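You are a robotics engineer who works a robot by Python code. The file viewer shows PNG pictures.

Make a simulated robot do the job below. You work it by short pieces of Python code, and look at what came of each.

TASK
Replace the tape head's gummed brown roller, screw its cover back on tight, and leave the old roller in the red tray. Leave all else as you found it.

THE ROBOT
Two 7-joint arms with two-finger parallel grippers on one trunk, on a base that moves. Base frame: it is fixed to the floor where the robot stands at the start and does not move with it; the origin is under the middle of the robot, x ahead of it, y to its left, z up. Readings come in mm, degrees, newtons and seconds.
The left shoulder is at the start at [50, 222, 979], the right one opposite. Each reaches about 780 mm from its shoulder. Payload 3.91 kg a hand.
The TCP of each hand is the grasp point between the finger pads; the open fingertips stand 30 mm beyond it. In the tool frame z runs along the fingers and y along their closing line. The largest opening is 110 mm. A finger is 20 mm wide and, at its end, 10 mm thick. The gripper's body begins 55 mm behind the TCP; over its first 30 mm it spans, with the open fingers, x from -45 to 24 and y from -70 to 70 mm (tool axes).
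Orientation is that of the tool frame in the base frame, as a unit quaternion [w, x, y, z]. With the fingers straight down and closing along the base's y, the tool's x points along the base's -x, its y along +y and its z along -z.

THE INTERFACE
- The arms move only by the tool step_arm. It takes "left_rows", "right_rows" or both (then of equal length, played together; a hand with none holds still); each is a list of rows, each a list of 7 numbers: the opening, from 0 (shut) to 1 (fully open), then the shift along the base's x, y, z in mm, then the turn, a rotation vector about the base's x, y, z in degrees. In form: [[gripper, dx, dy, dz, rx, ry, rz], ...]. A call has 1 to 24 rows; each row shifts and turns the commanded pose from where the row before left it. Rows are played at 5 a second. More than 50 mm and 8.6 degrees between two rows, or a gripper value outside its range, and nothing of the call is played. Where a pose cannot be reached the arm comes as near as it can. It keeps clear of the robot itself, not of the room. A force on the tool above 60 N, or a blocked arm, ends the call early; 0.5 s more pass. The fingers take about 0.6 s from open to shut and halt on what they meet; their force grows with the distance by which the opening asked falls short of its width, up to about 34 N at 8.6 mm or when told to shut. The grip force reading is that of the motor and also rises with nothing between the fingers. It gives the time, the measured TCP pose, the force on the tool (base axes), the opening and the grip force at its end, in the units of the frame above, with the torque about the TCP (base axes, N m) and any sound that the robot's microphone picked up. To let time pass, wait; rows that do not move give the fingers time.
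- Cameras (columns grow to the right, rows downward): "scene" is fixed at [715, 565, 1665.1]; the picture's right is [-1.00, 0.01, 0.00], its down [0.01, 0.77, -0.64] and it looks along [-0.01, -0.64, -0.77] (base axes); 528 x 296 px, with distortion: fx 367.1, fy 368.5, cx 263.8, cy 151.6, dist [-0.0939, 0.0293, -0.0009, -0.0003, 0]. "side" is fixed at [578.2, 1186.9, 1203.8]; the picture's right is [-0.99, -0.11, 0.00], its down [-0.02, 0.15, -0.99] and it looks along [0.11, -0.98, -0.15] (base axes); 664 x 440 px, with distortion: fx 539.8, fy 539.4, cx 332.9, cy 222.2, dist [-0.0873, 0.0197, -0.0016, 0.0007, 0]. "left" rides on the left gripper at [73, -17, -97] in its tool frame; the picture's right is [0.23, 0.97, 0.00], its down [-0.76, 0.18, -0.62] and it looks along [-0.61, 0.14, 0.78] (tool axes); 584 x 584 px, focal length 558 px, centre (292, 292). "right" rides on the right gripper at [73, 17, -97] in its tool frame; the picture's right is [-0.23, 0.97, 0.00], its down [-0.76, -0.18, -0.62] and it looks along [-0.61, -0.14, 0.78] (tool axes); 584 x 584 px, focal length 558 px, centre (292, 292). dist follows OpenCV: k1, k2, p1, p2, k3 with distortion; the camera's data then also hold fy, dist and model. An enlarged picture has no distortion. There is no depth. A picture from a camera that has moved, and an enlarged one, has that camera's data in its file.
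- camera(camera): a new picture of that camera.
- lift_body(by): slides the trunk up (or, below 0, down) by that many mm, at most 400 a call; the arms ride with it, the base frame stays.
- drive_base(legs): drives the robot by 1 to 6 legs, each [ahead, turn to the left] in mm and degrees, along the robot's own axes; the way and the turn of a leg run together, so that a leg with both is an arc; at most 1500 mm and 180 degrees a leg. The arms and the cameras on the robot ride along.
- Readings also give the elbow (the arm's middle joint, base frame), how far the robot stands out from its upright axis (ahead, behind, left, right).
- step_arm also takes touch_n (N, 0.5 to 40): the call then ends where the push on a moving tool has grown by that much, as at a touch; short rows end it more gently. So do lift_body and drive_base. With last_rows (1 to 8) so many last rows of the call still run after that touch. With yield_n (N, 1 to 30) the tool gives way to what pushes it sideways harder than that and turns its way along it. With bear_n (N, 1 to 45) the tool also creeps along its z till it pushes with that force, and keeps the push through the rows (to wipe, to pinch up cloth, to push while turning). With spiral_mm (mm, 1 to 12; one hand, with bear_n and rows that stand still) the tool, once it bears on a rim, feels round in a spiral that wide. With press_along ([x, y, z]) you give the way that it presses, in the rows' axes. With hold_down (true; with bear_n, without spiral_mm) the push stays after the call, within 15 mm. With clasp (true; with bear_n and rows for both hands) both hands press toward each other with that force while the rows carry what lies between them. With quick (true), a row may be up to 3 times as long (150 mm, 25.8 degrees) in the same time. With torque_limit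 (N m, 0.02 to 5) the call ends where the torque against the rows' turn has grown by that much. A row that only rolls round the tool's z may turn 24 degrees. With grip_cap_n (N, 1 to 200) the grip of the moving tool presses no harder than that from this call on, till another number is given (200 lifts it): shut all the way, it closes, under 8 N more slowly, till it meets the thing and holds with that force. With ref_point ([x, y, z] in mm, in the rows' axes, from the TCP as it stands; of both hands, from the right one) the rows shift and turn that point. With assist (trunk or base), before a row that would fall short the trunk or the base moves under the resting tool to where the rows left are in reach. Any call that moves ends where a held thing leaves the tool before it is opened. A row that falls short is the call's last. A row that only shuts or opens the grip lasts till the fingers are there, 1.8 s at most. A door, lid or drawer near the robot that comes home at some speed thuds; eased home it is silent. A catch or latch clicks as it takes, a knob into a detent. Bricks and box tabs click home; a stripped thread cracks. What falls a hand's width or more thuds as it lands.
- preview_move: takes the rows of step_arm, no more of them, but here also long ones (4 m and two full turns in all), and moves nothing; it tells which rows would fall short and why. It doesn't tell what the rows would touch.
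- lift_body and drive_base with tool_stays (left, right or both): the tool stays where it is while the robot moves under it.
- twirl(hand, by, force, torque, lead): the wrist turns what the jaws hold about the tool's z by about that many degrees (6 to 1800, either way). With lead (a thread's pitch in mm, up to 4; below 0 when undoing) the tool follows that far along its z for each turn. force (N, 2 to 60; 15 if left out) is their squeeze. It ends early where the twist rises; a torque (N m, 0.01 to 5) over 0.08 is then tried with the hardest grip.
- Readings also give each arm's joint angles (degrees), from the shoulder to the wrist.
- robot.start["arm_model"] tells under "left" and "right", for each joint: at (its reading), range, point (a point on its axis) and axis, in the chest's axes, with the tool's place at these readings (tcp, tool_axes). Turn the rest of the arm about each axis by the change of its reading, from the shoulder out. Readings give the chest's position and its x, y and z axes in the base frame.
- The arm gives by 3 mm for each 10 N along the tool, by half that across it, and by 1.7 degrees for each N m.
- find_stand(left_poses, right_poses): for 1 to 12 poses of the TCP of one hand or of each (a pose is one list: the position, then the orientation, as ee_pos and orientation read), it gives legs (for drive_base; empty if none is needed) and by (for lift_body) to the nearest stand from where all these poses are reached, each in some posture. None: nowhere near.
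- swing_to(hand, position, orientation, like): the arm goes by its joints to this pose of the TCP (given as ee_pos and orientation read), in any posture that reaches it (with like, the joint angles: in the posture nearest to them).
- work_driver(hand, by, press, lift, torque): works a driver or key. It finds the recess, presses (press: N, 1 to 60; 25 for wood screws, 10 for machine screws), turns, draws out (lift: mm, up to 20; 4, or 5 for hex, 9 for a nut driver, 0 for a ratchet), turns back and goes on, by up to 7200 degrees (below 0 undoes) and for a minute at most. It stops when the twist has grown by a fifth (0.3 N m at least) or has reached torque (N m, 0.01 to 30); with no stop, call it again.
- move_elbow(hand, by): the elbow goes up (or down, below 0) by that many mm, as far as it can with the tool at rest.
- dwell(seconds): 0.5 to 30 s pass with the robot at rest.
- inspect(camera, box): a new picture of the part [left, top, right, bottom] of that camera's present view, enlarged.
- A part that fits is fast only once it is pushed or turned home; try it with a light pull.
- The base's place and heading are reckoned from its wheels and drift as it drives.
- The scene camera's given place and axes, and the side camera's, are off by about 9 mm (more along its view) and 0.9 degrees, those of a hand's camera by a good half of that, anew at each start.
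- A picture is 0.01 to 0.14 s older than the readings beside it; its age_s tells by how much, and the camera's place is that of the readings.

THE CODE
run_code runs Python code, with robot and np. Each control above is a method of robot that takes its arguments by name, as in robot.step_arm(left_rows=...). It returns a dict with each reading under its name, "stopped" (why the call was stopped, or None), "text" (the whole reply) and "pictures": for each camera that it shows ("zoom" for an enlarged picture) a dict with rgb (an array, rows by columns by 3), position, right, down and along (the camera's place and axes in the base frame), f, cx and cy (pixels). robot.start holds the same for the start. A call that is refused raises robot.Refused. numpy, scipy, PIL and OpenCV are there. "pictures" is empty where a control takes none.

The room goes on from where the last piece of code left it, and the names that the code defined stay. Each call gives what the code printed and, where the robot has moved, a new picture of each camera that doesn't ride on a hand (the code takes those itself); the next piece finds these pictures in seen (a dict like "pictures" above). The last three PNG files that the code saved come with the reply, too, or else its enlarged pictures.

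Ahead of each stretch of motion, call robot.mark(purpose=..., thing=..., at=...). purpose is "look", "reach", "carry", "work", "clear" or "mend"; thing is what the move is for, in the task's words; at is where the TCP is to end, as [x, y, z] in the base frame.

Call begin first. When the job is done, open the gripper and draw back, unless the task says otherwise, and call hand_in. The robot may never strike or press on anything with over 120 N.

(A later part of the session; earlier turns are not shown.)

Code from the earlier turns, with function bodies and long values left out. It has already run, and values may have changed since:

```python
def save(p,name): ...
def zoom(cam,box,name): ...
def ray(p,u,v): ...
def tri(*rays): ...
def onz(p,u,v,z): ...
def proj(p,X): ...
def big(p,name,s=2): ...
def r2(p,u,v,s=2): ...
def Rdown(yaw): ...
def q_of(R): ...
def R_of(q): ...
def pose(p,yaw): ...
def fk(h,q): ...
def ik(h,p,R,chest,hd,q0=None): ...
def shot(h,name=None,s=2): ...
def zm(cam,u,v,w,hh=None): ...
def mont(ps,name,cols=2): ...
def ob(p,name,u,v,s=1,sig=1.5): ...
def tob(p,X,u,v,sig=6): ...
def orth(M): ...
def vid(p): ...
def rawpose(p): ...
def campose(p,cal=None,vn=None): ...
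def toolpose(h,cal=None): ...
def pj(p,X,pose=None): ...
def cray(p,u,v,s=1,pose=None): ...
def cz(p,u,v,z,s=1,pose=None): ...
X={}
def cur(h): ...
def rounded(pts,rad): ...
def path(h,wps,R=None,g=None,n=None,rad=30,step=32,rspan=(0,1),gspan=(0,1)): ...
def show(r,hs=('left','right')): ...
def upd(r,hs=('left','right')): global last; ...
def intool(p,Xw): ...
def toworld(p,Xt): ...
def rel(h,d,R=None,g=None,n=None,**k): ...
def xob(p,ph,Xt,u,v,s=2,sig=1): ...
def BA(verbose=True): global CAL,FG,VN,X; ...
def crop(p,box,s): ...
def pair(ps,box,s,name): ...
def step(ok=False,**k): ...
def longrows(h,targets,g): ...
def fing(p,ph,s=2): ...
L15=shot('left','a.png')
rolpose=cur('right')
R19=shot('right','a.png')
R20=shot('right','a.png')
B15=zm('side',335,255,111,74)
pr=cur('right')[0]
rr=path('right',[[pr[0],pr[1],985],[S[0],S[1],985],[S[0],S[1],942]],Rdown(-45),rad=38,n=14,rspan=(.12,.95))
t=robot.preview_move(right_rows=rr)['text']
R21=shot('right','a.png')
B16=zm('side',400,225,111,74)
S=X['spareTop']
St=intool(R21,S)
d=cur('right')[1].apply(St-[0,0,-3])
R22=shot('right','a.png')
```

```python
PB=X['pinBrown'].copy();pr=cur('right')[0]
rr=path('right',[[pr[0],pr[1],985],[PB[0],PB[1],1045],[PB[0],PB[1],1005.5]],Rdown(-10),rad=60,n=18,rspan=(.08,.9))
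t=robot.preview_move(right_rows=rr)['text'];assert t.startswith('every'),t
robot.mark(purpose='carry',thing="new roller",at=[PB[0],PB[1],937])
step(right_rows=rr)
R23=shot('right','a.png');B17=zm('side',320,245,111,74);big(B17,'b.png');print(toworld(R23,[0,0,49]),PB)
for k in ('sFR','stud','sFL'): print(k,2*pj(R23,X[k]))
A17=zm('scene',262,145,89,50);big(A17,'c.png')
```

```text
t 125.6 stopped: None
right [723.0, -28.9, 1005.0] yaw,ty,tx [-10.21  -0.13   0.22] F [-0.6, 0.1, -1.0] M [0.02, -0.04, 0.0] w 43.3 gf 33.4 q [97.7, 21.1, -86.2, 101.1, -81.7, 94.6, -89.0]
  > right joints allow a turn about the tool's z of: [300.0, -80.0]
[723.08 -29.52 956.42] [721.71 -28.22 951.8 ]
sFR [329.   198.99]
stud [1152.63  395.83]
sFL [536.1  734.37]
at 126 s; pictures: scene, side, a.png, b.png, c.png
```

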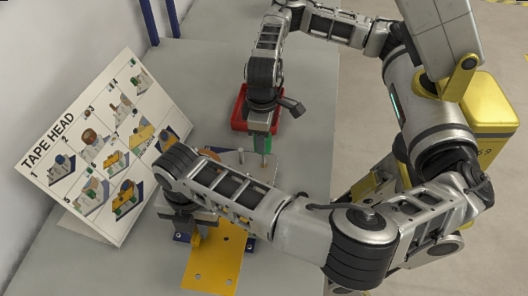

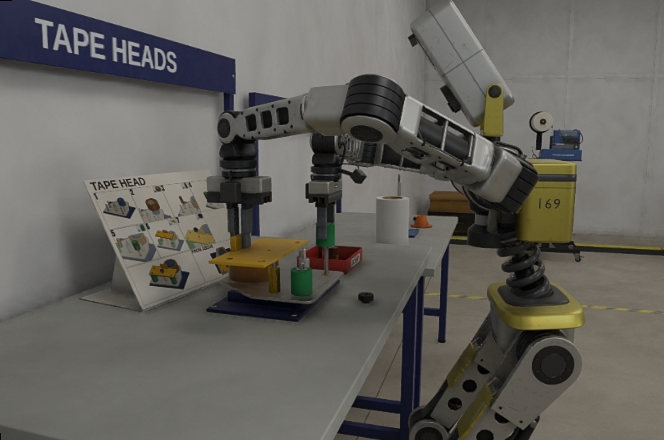

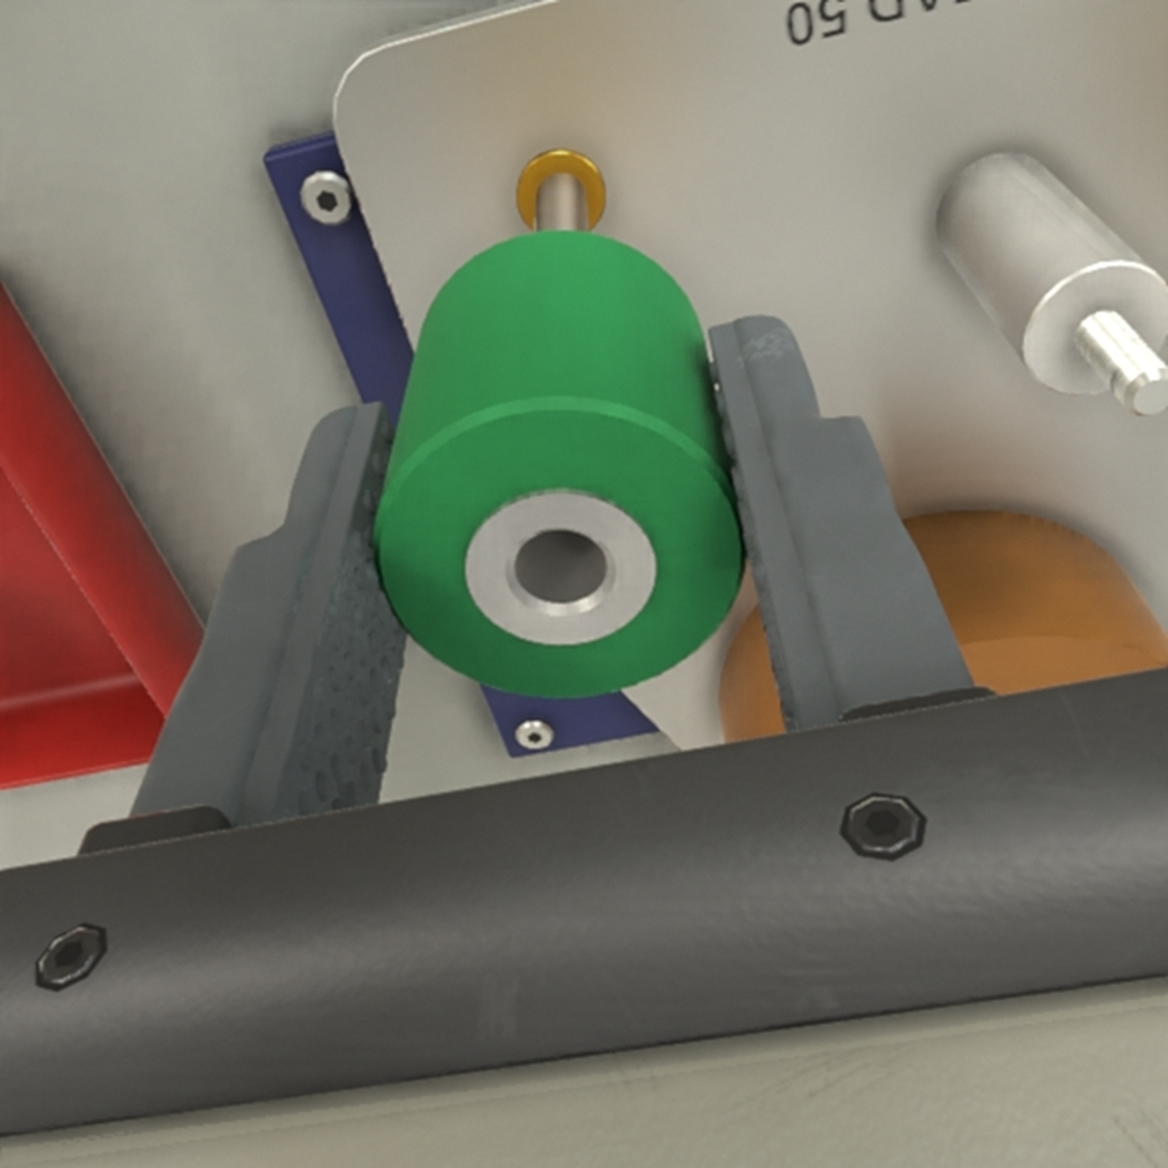

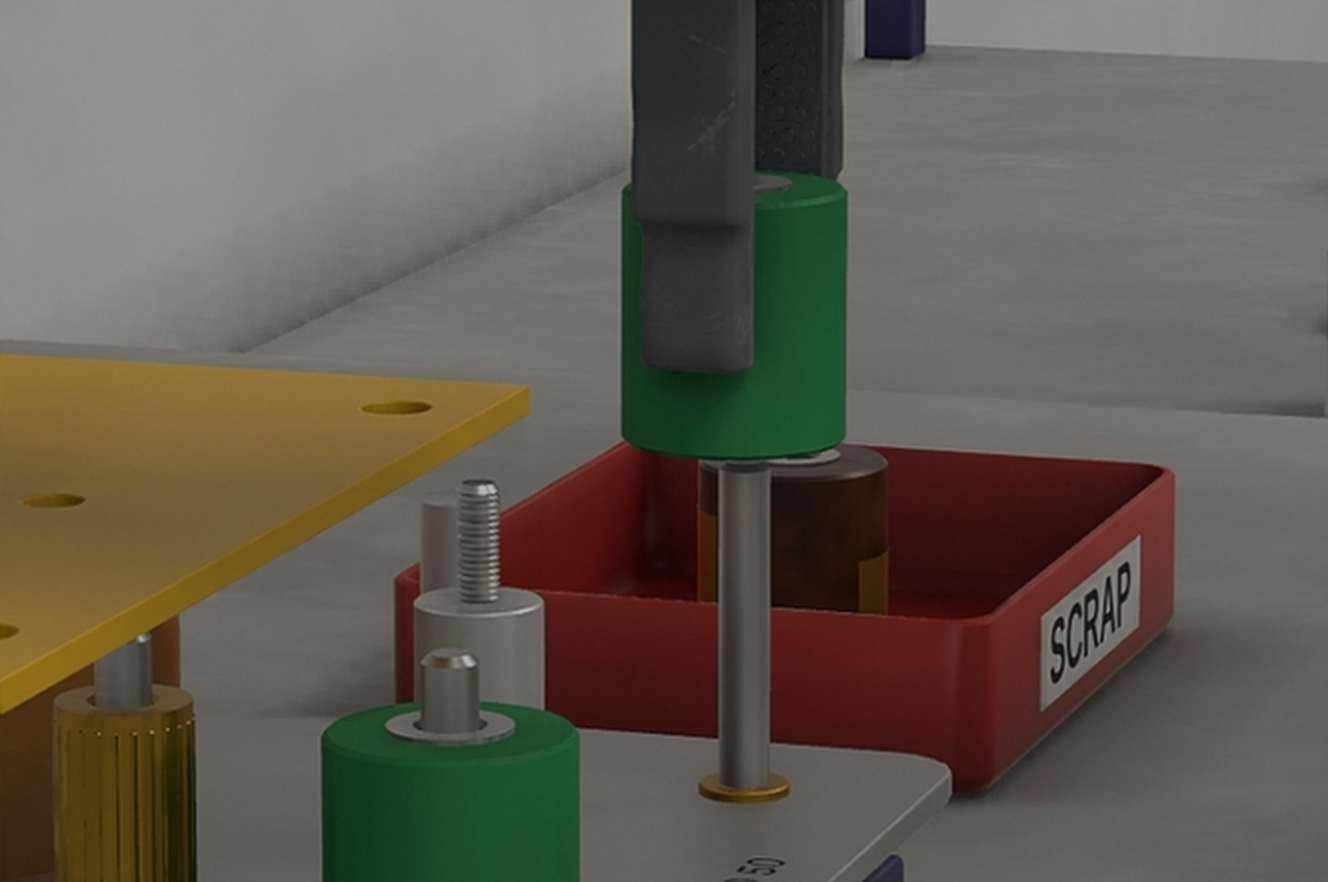

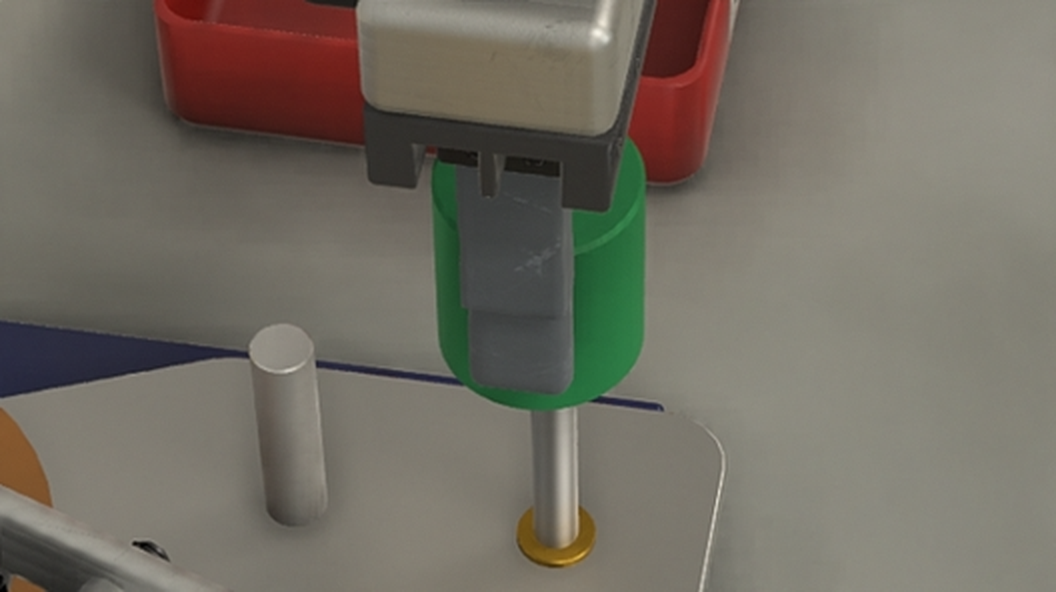

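```python
for k,uv in {'sFR':(327,201),'stud':(1151,396),'sFL':(534,737)}.items(): ob(R23,k,*uv,2,.7)
BA(False);PB=X['pinBrown'].copy();T=toworld(R23,[-0.3,0.2,49]);print(T,PB)
d=np.array([-2.25,PB[1]-T[1]]);print(d);assert abs(d[1])<2.5
robot.mark(purpose='carry',thing="new roller",at=[PB[0],PB[1],937])
r=step(ok=True,right_rows=[[0,d[0],d[1],-1,0,0,0]]+[[0,0,0,-2.5,0,0,0]]*6,touch_n=5)
R24=shot('right','a.png');B17=zm('side',320,245,111,74);big(B17,'b.png');print(toworld(R24,[0,0,49]),PB)
```

```text
cost 37.104379118053444 186 FG [-0.18  0.92  0.32] [0.08 0.09 0.52]
res 51 right pinBrown [1.16 3.1 ]
[723.35 -29.11 956.18] [721.71 -28.25 951.81]
[-2.25  0.86]
t 127.3 stopped: None
right [720.0, -29.1, 991.3] yaw,ty,tx [-10.21  -0.02   0.23] F [-0.5, -0.6, -1.3] M [-0.04, 0.01, -0.03] w 43.3 gf 34.5 q [96.3, 21.0, -87.3, 102.0, -83.3, 93.3, -88.3]
  > right joints allow a turn about the tool's z of: [290.0, -80.0]
[719.49 -28.5  942.26] [721.71 -28.25 951.81]
at 127 s; pictures: scene, side, a.png, b.png
```

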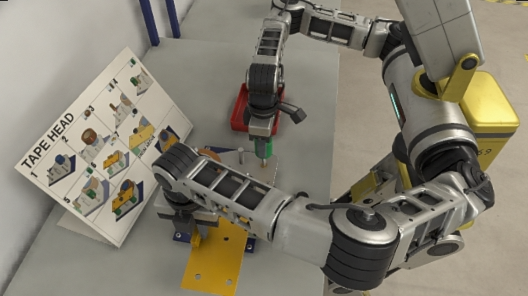

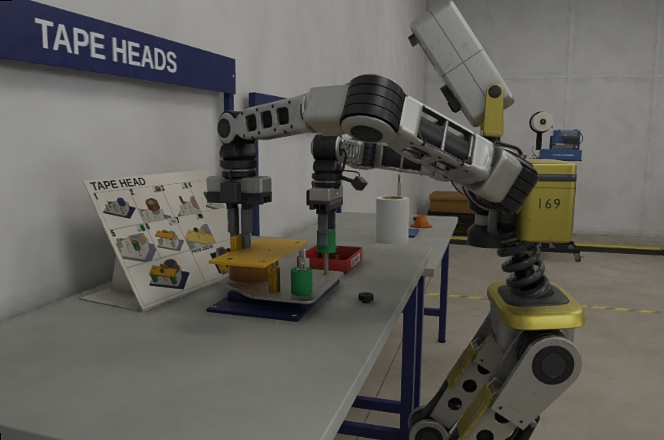

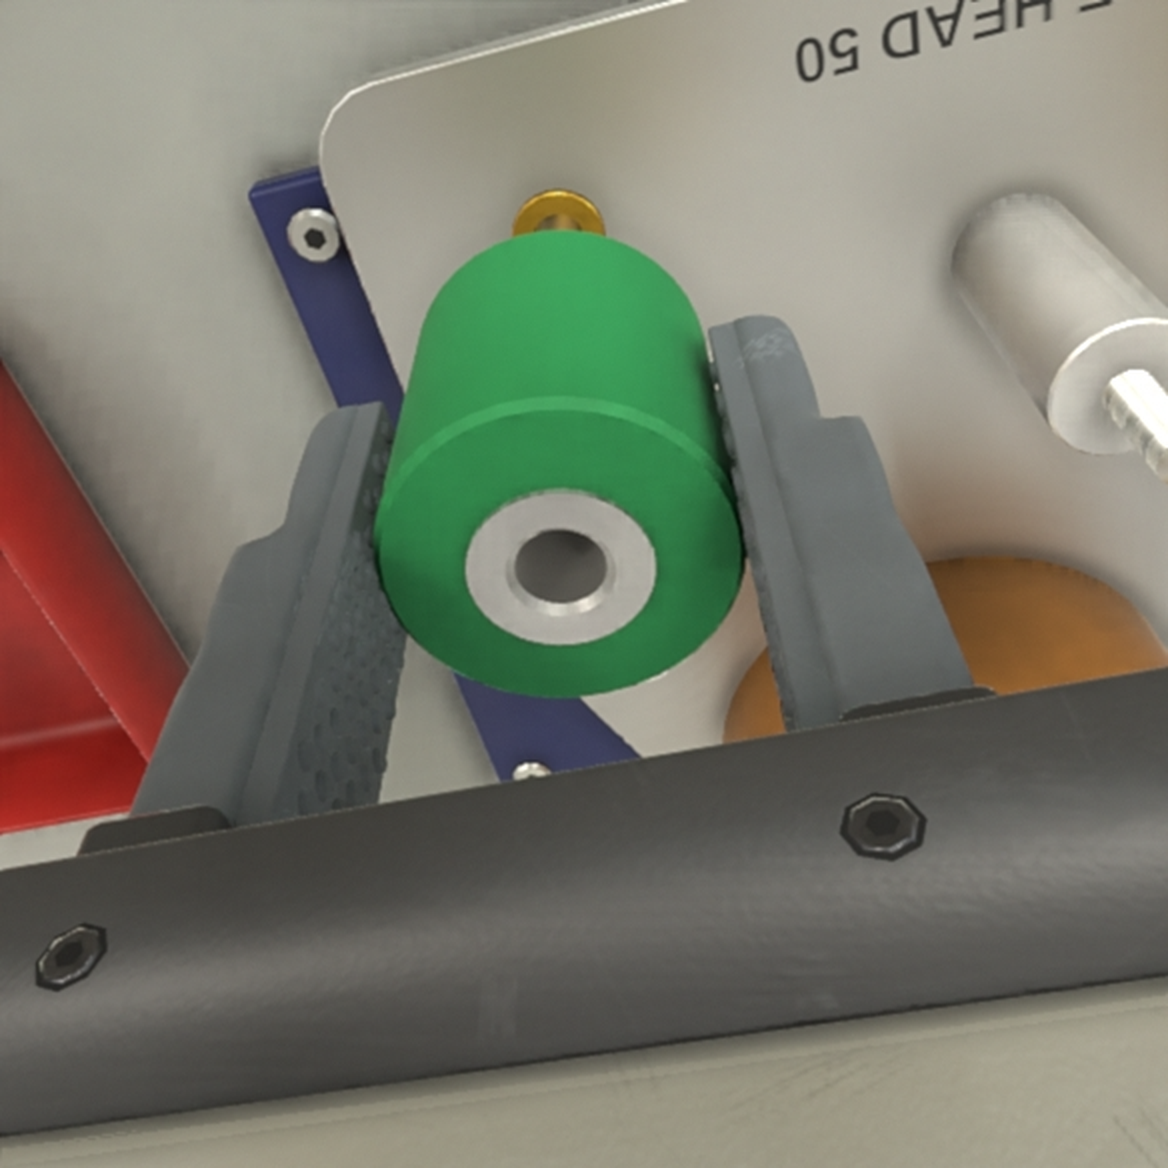

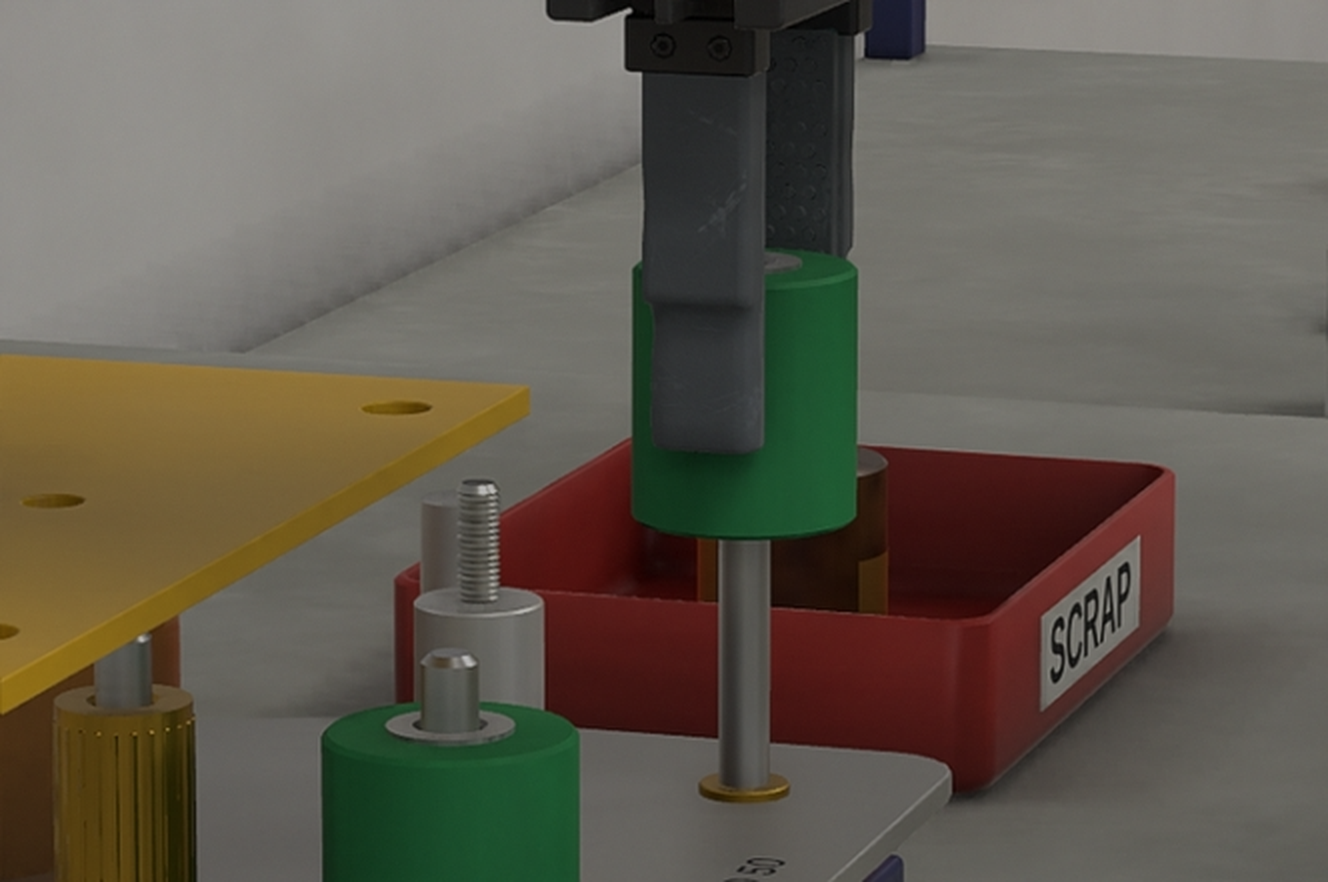

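```python
r=step(ok=True,right_rows=[[0,0,0,-5,0,0,0]]*10+[[0,0,0,-1.5,0,0,0]]*6,touch_n=6)
R25=shot('right','a.png');B18=zm('side',320,255,111,74);big(B18,'b.png');print(toworld(R25,[0,0,49]),rolpose[0])
```

```text
t 130.7 stopped: stopped in row 14 (right hand): the force on the tool changed by as much as was asked; the commanded pose now lies on the row's line, as far along as the tool got
right [720.6, -28.3, 937.6] yaw,ty,tx [-10.21  -0.13   0.22] F [-1.2, -1.6, 1.0] M [-0.05, 0.0, -0.01] w 43.3 gf 33.8 q [91.6, 21.2, -92.0, 102.9, -88.9, 88.0, -88.0]
  > right joints allow a turn about the tool's z of: [260.0, -80.0]
  > stopped in row 14 (right hand): the force on the tool changed by as much as was asked; the commanded pose now lies on the row's line, as far along as the tool got
[720.04 -28.08 889.15] [721.8 -28.7 935.8]
at 131 s; pictures: scene, side, a.png, b.png
```

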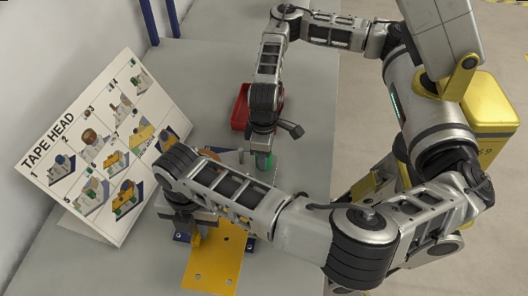

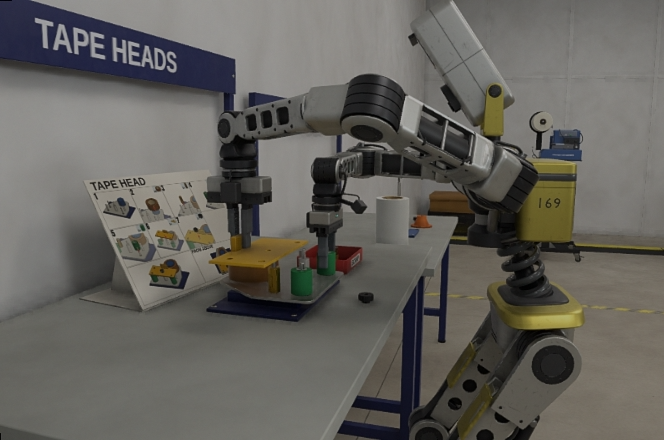

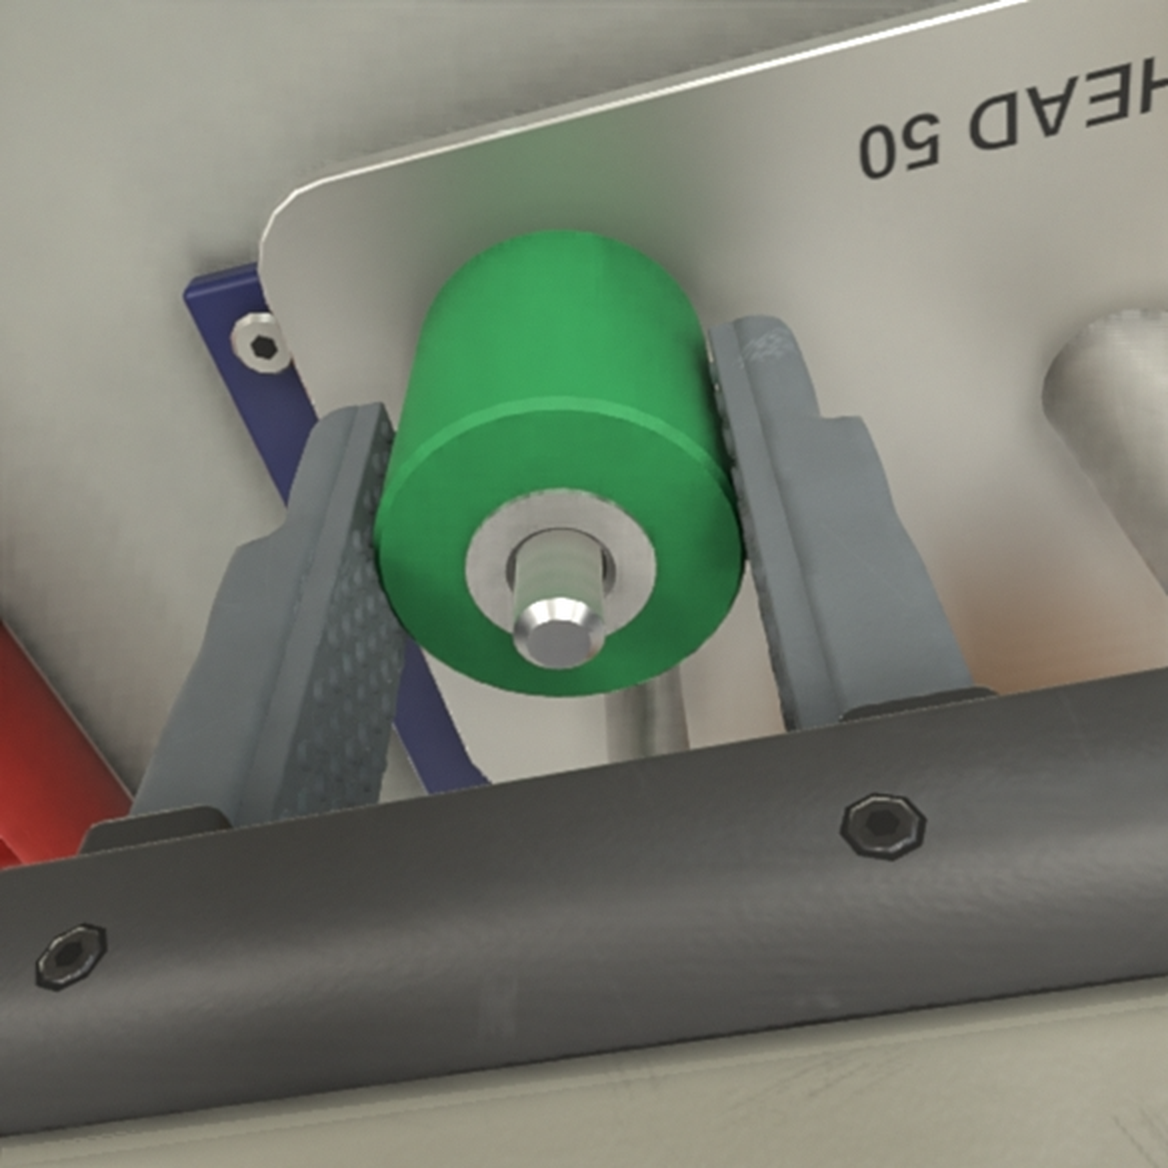

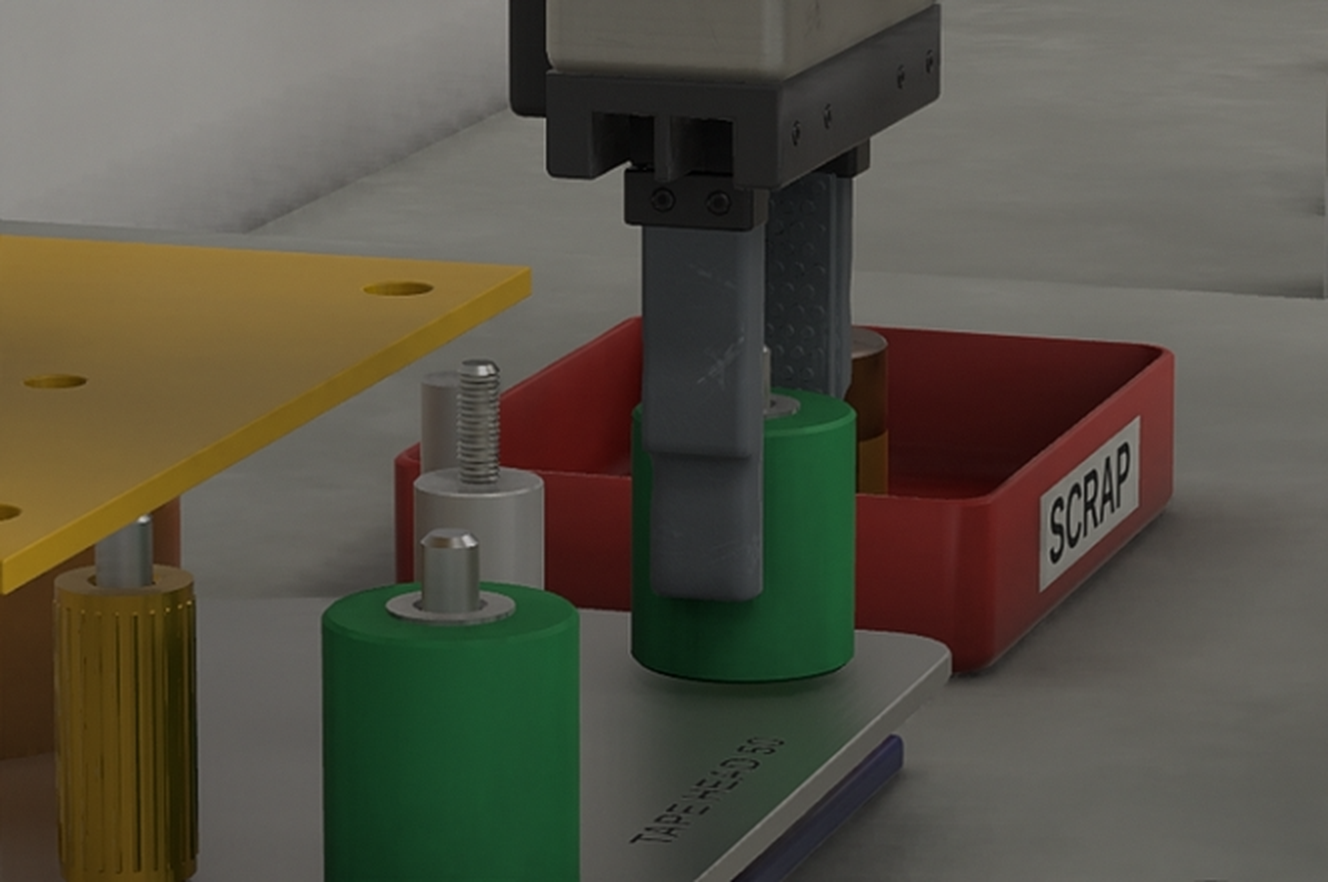

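```python
robot.mark(purpose='clear',thing="new roller",at=[721,-28,1000])
step(right_rows=[[60/110,0,0,0,0,0,0]])
pr=cur('right')[0];NT=np.array([623,59.8,868.6])
rr=path('right',[[pr[0],pr[1],1022],[NT[0],NT[1],1010],[NT[0],NT[1],908]],Rdown(0),g=50/110,rad=32,n=14,rspan=(.25,.9),gspan=(.4,1))
t=robot.preview_move(right_rows=rr)['text'];assert t.startswith('every'),t
robot.mark(purpose='reach',thing="cover's thumb nut",at=[623,59.8,908])
step(right_rows=rr)
tg=np.array([816.0,40,1003])
lr=path('left',[[tg[0],tg[1],1028],tg],rad=20,n=10)
t=robot.preview_move(left_rows=lr)['text'];assert t.startswith('every'),t
robot.mark(purpose='carry',thing="cover",at=[816,40,978])
step(left_rows=lr)
L26=shot('left','a.png');B19=zm('side',295,245,111,74);big(B19,'b.png');A19=zm('scene',240,185,125,70);big(A19,'c.png')
print(toworld(L26,[0,0,0]))
```

```text
t 131.3 stopped: None
right [720.4, -28.9, 937.6] yaw,ty,tx [-10.21  -0.02   0.23] F [0.9, -0.3, -0.6] M [-0.04, -0.03, -0.01] w 60.3 gf 0.0 q [91.6, 21.4, -92.0, 102.9, -88.9, 88.0, -88.1]
  > left_mean force: [-0.08, -0.32, -3.88]
  > right_mean force: [0.06, -0.2, 0.07]
  > right joints allow a turn about the tool's z of: [260.0, -80.0]
t 134.6 stopped: None
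right [621.7, 61.8, 908.0] yaw,ty,tx [-0.    0.11  0.34] F [-0.2, 0.1, 0.7] M [0.0, 0.02, 0.0] w 51.3 gf 0.1 q [89.8, 4.1, -95.7, 107.9, -92.1, 84.3, -75.9]
  > right joints allow a turn about the tool's z of: [250.0, -90.0]
t 137.0 stopped: None
left [816.3, 40.2, 1003.6] yaw,ty,tx [79.77  0.13  0.34] F [0.6, 0.5, -3.0] M [0.0, -0.14, 0.0] w 11.6 gf 34.1 q [115.9, 11.1, -117.1, 76.8, -59.6, 77.1, -44.3]
  > left joints allow a turn about the tool's z of: [130.0, -230.0]
[ 816.18   39.81 1003.43]
at 137 s; pictures: scene, side, a.png, b.png, c.png
```

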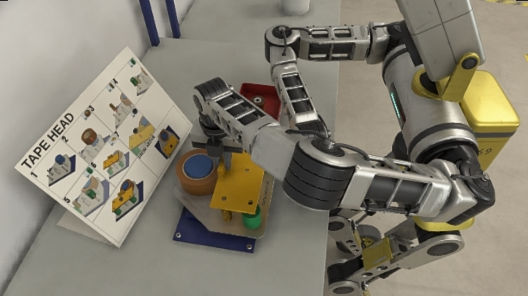

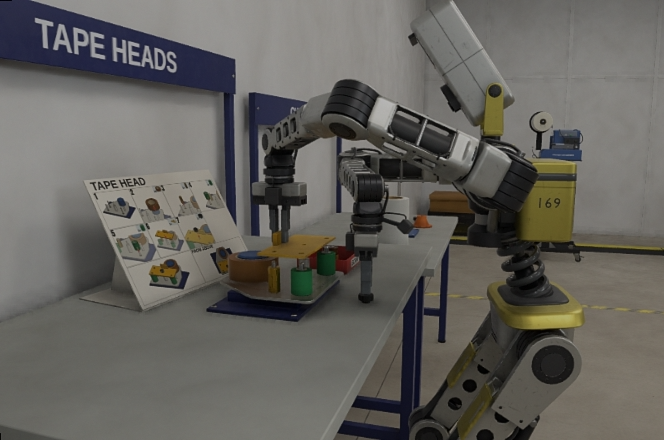

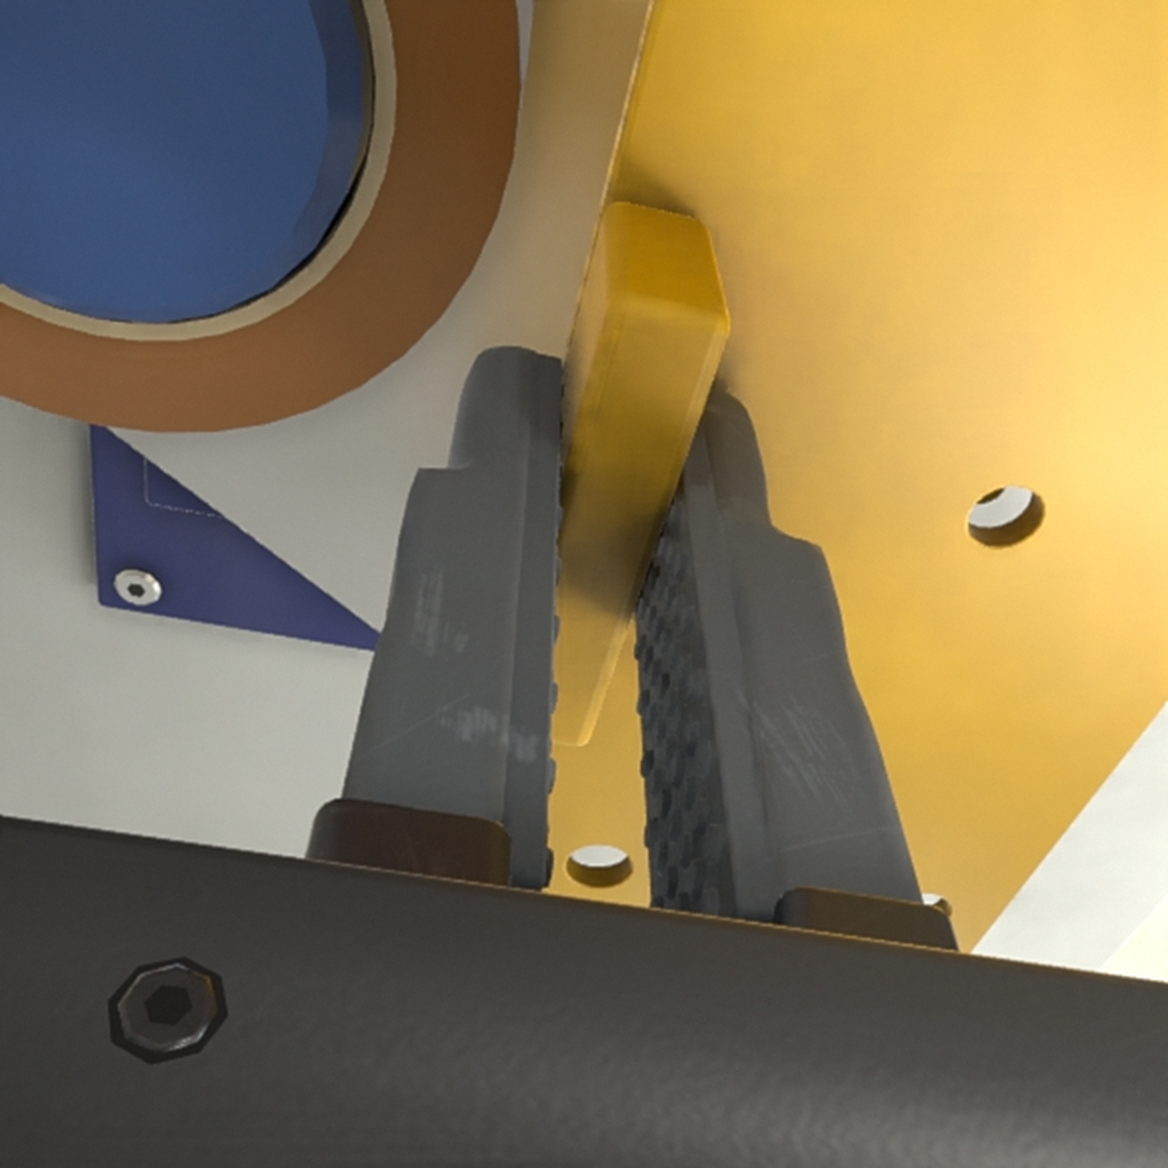

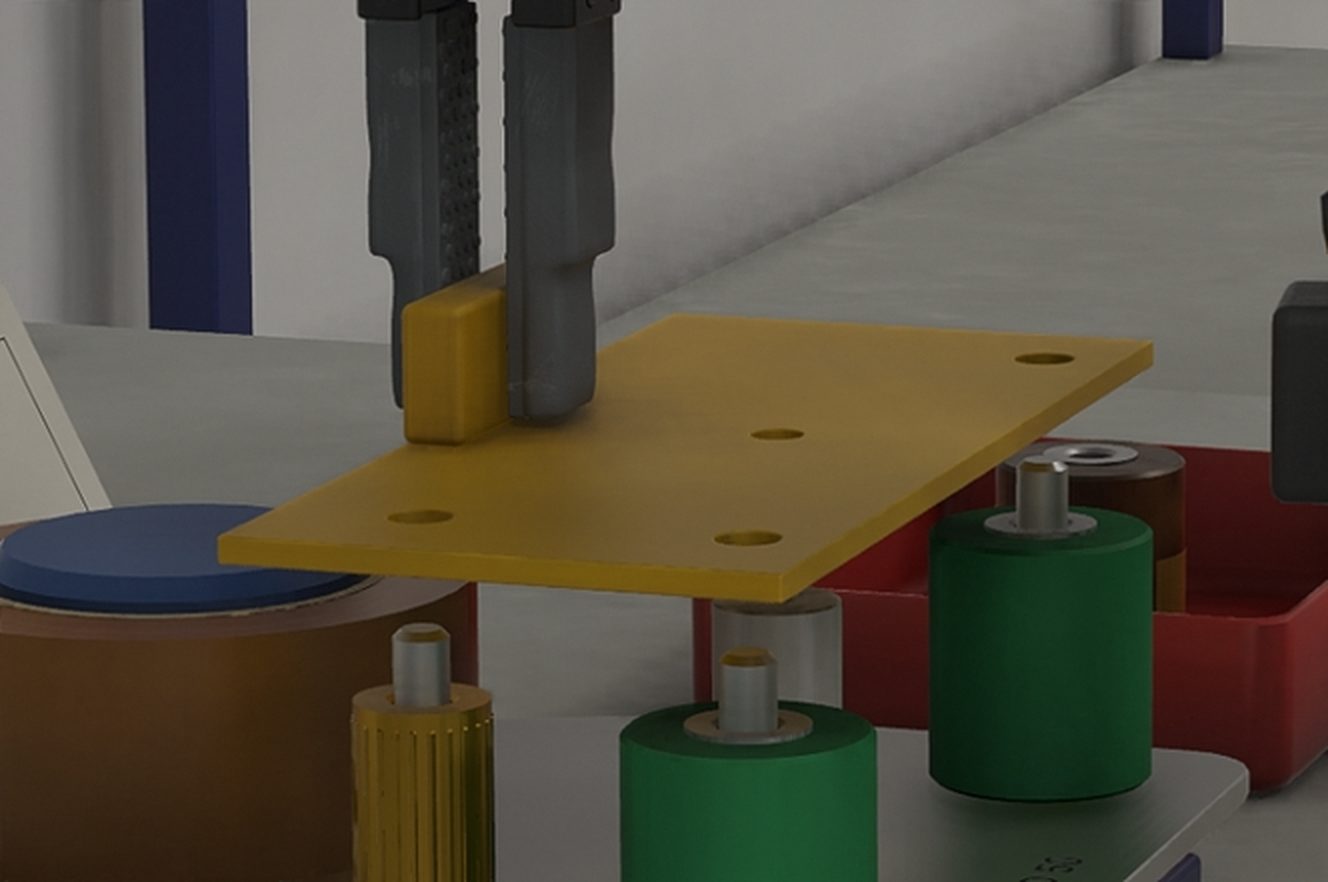

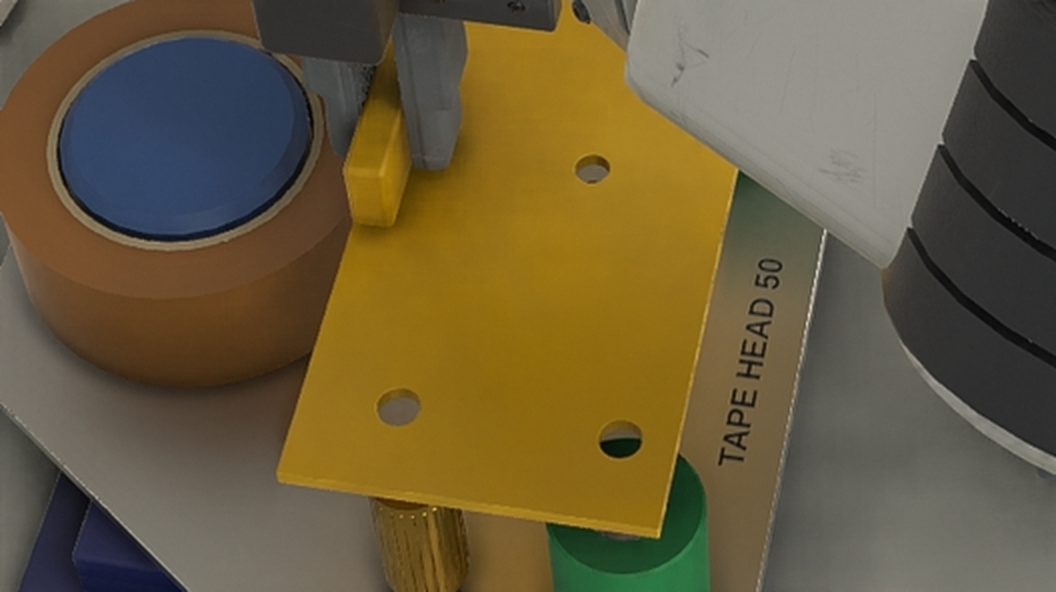

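```python
for k,a,b in [('stud',(592,168.5),(777,434)),('pinBrass',(398.5,407),(420,516)),('pinGreen',(620,439),(747.5,538))]:
    Hh,e=tri(cray(A19,*a,2),cray(B19,*b,2));print(k,Hh,Hh-X[k],np.round(e,2))
# hole in tool frame vs stud in tool frame at the pick
print(cz(L26,1006,517,32,2,toolpose('left')),intool(L15,X['stud']),intool(L26,X['stud']),2*pj(L26,X['sNL']),2*pj(L15,X['sNL']),2*pj(L15,X['stud']))
```

```text
stud [761.1   49.67 971.53] [-0.04 -0.94  8.64] [0.04 0.04]
pinBrass [810.53 127.11 971.29] [ 0.16 -0.93 19.42] [0.02 0.02]
pinGreen [751.58 137.72 971.48] [ 0.21 -0.98 19.64] [0.1 0.1]
[-0.14 55.68 32.  ] [-1.1  55.87 14.82] [-0.71 55.94 40.73] [137.32 588.98] [102.41 659.71] [1046.4   605.69]
at 137 s; pictures: none, as the robot has not moved
```

```python
r=step(ok=True,left_rows=[[0,0,0.8,-1.5,0,0,0]]+[[0,0,0,-2.5,0,0,0]]*9+[[0,0,0,-1.2,0,0,0]]*4,touch_n=5)
L27=shot('left','a.png');B20=zm('side',295,245,111,74);big(B20,'b.png');print(toworld(L27,[0,0,0]))
```

```text
t 140.5 stopped: stopped in row 14 (left hand): the force on the tool changed by as much as was asked; the commanded pose now lies on the row's line, as far along as the tool got
left [817.2, 41.3, 977.2] yaw,ty,tx [79.77  0.21  0.43] F [0.3, -1.0, -2.9] M [-0.01, -0.06, 0.04] w 11.6 gf 33.7 q [113.5, 11.2, -118.2, 77.8, -61.5, 74.5, -43.6]
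  > left joints allow a turn about the tool's z of: [130.0, -230.0]
  > stopped in row 14 (left hand): the force on the tool changed by as much as was asked; the commanded pose now lies on the row's line, as far along as the tool got
[817.06  40.88 977.39]
at 140 s; pictures: scene, side, a.png, b.png
```

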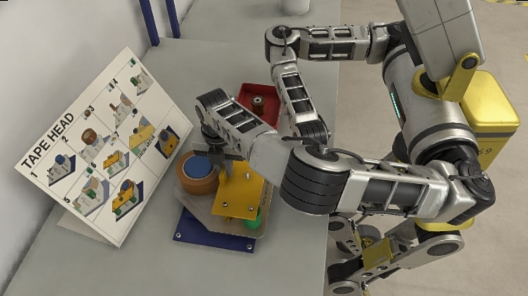

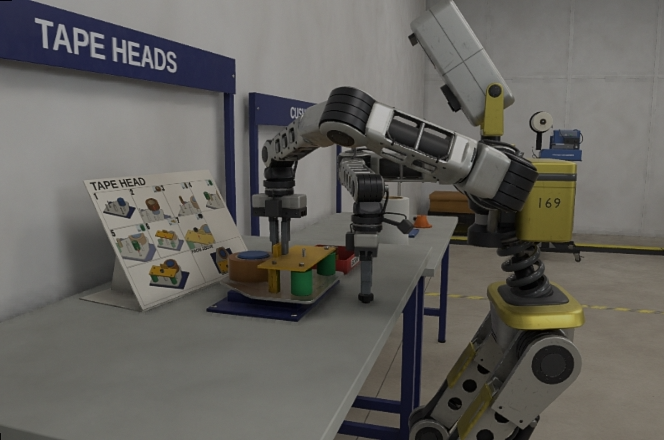

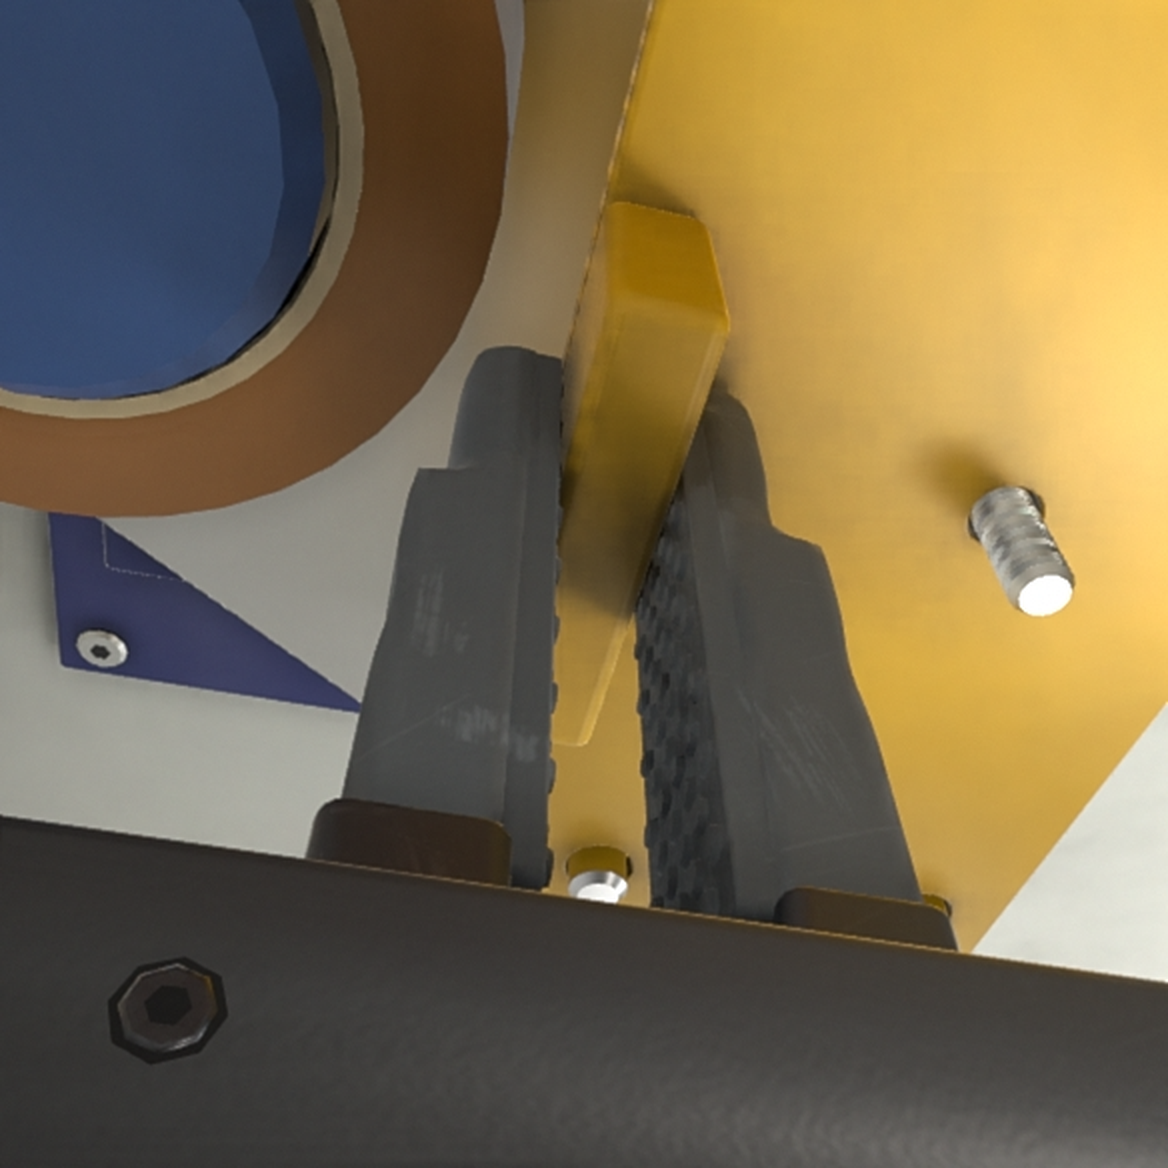

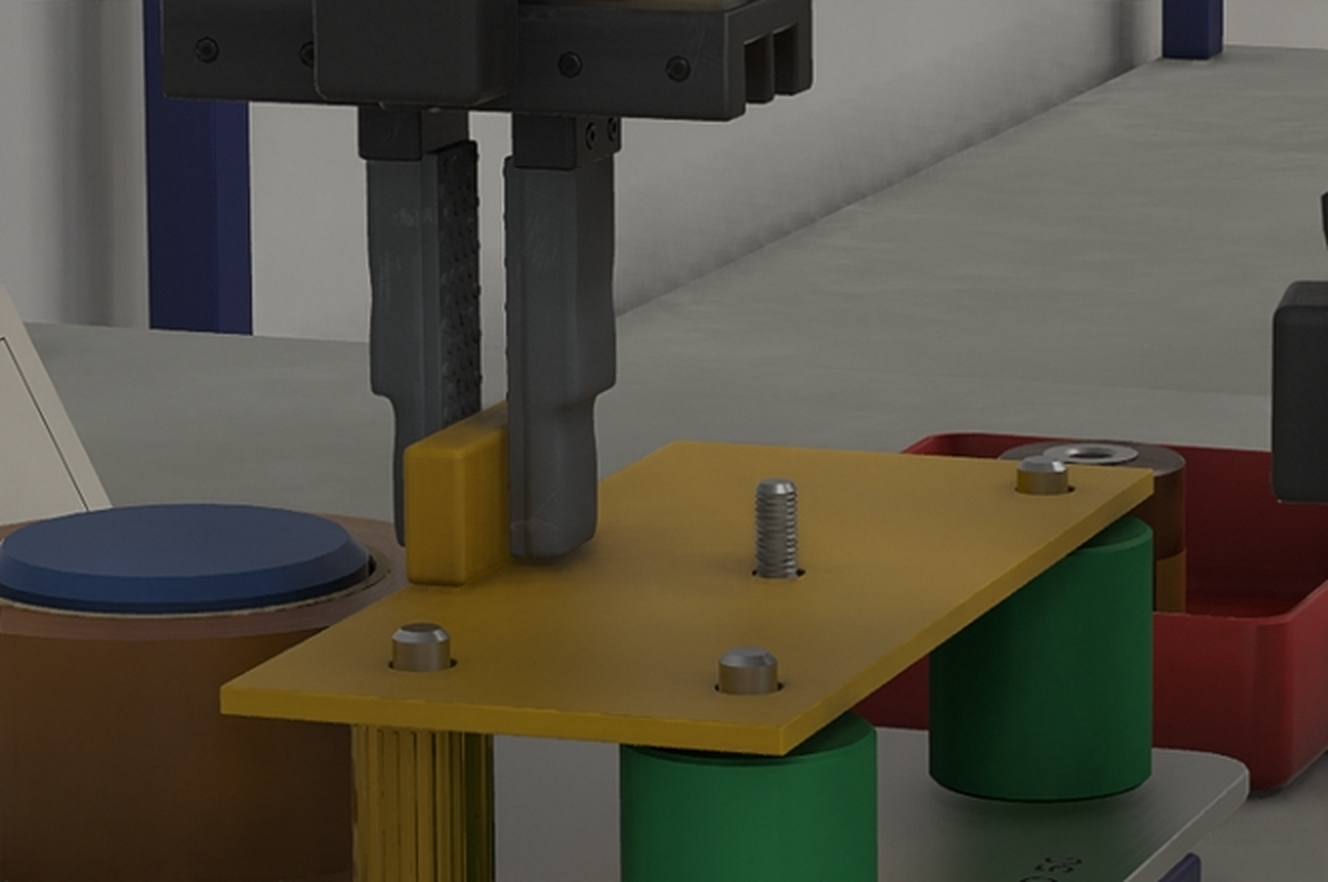

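```python
robot.mark(purpose='clear',thing="cover",at=[800,310,1100])
step(left_rows=[[34/110,0,0,0,0,0,0]])
pl=cur('left')[0]
step(left_rows=path('left',[[pl[0],pl[1],1060],[800,310,1100]],rad=45,n=12))
R28=shot('right');Z=zm('right',*pj(R28,NT),240);big(Z,'a.png');ZR28=Z;print(2*pj(Z,NT),intool(R28,NT))
u=pj({**seen['side'],'hand':'side'},[625,60,870]);B21=zm('side',*u,111,74);big(B21,'b.png');fing(B21,R28);print(2*pj(B21,NT))
```

```text
t 141.1 stopped: None
left [817.5, 41.4, 977.3] yaw,ty,tx [79.77  0.21  0.43] F [0.2, -0.3, 0.0] M [0.01, 0.03, 0.01] w 33.6 gf 0.1 q [113.4, 11.3, -118.2, 77.8, -61.5, 74.5, -43.6]
  > left_mean force: [-0.14, -0.14, -1.13]
  > right_mean force: [-0.28, 0.29, 0.11]
  > left joints allow a turn about the tool's z of: [130.0, -230.0]
t 143.8 stopped: None
left [798.9, 309.9, 1100.5] yaw,ty,tx [79.77  0.22  0.26] F [0.0, -0.3, 0.1] M [0.0, -0.03, 0.02] w 33.6 gf 0.0 q [130.0, 48.3, -119.3, 83.3, -65.2, 95.6, -70.9]
  > left joints allow a turn about the tool's z of: [100.0, -250.0]
[587.85 588.23] [-0.63 -1.15 39.14]
-1 -1 [631.3  361.29]
1 -1 [736.27 365.13]
-1 1 [614.34 440.8 ]
1 1 [724.1  444.96]
[672.69 448.66]
at 144 s; pictures: scene, side, a.png, b.png
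```

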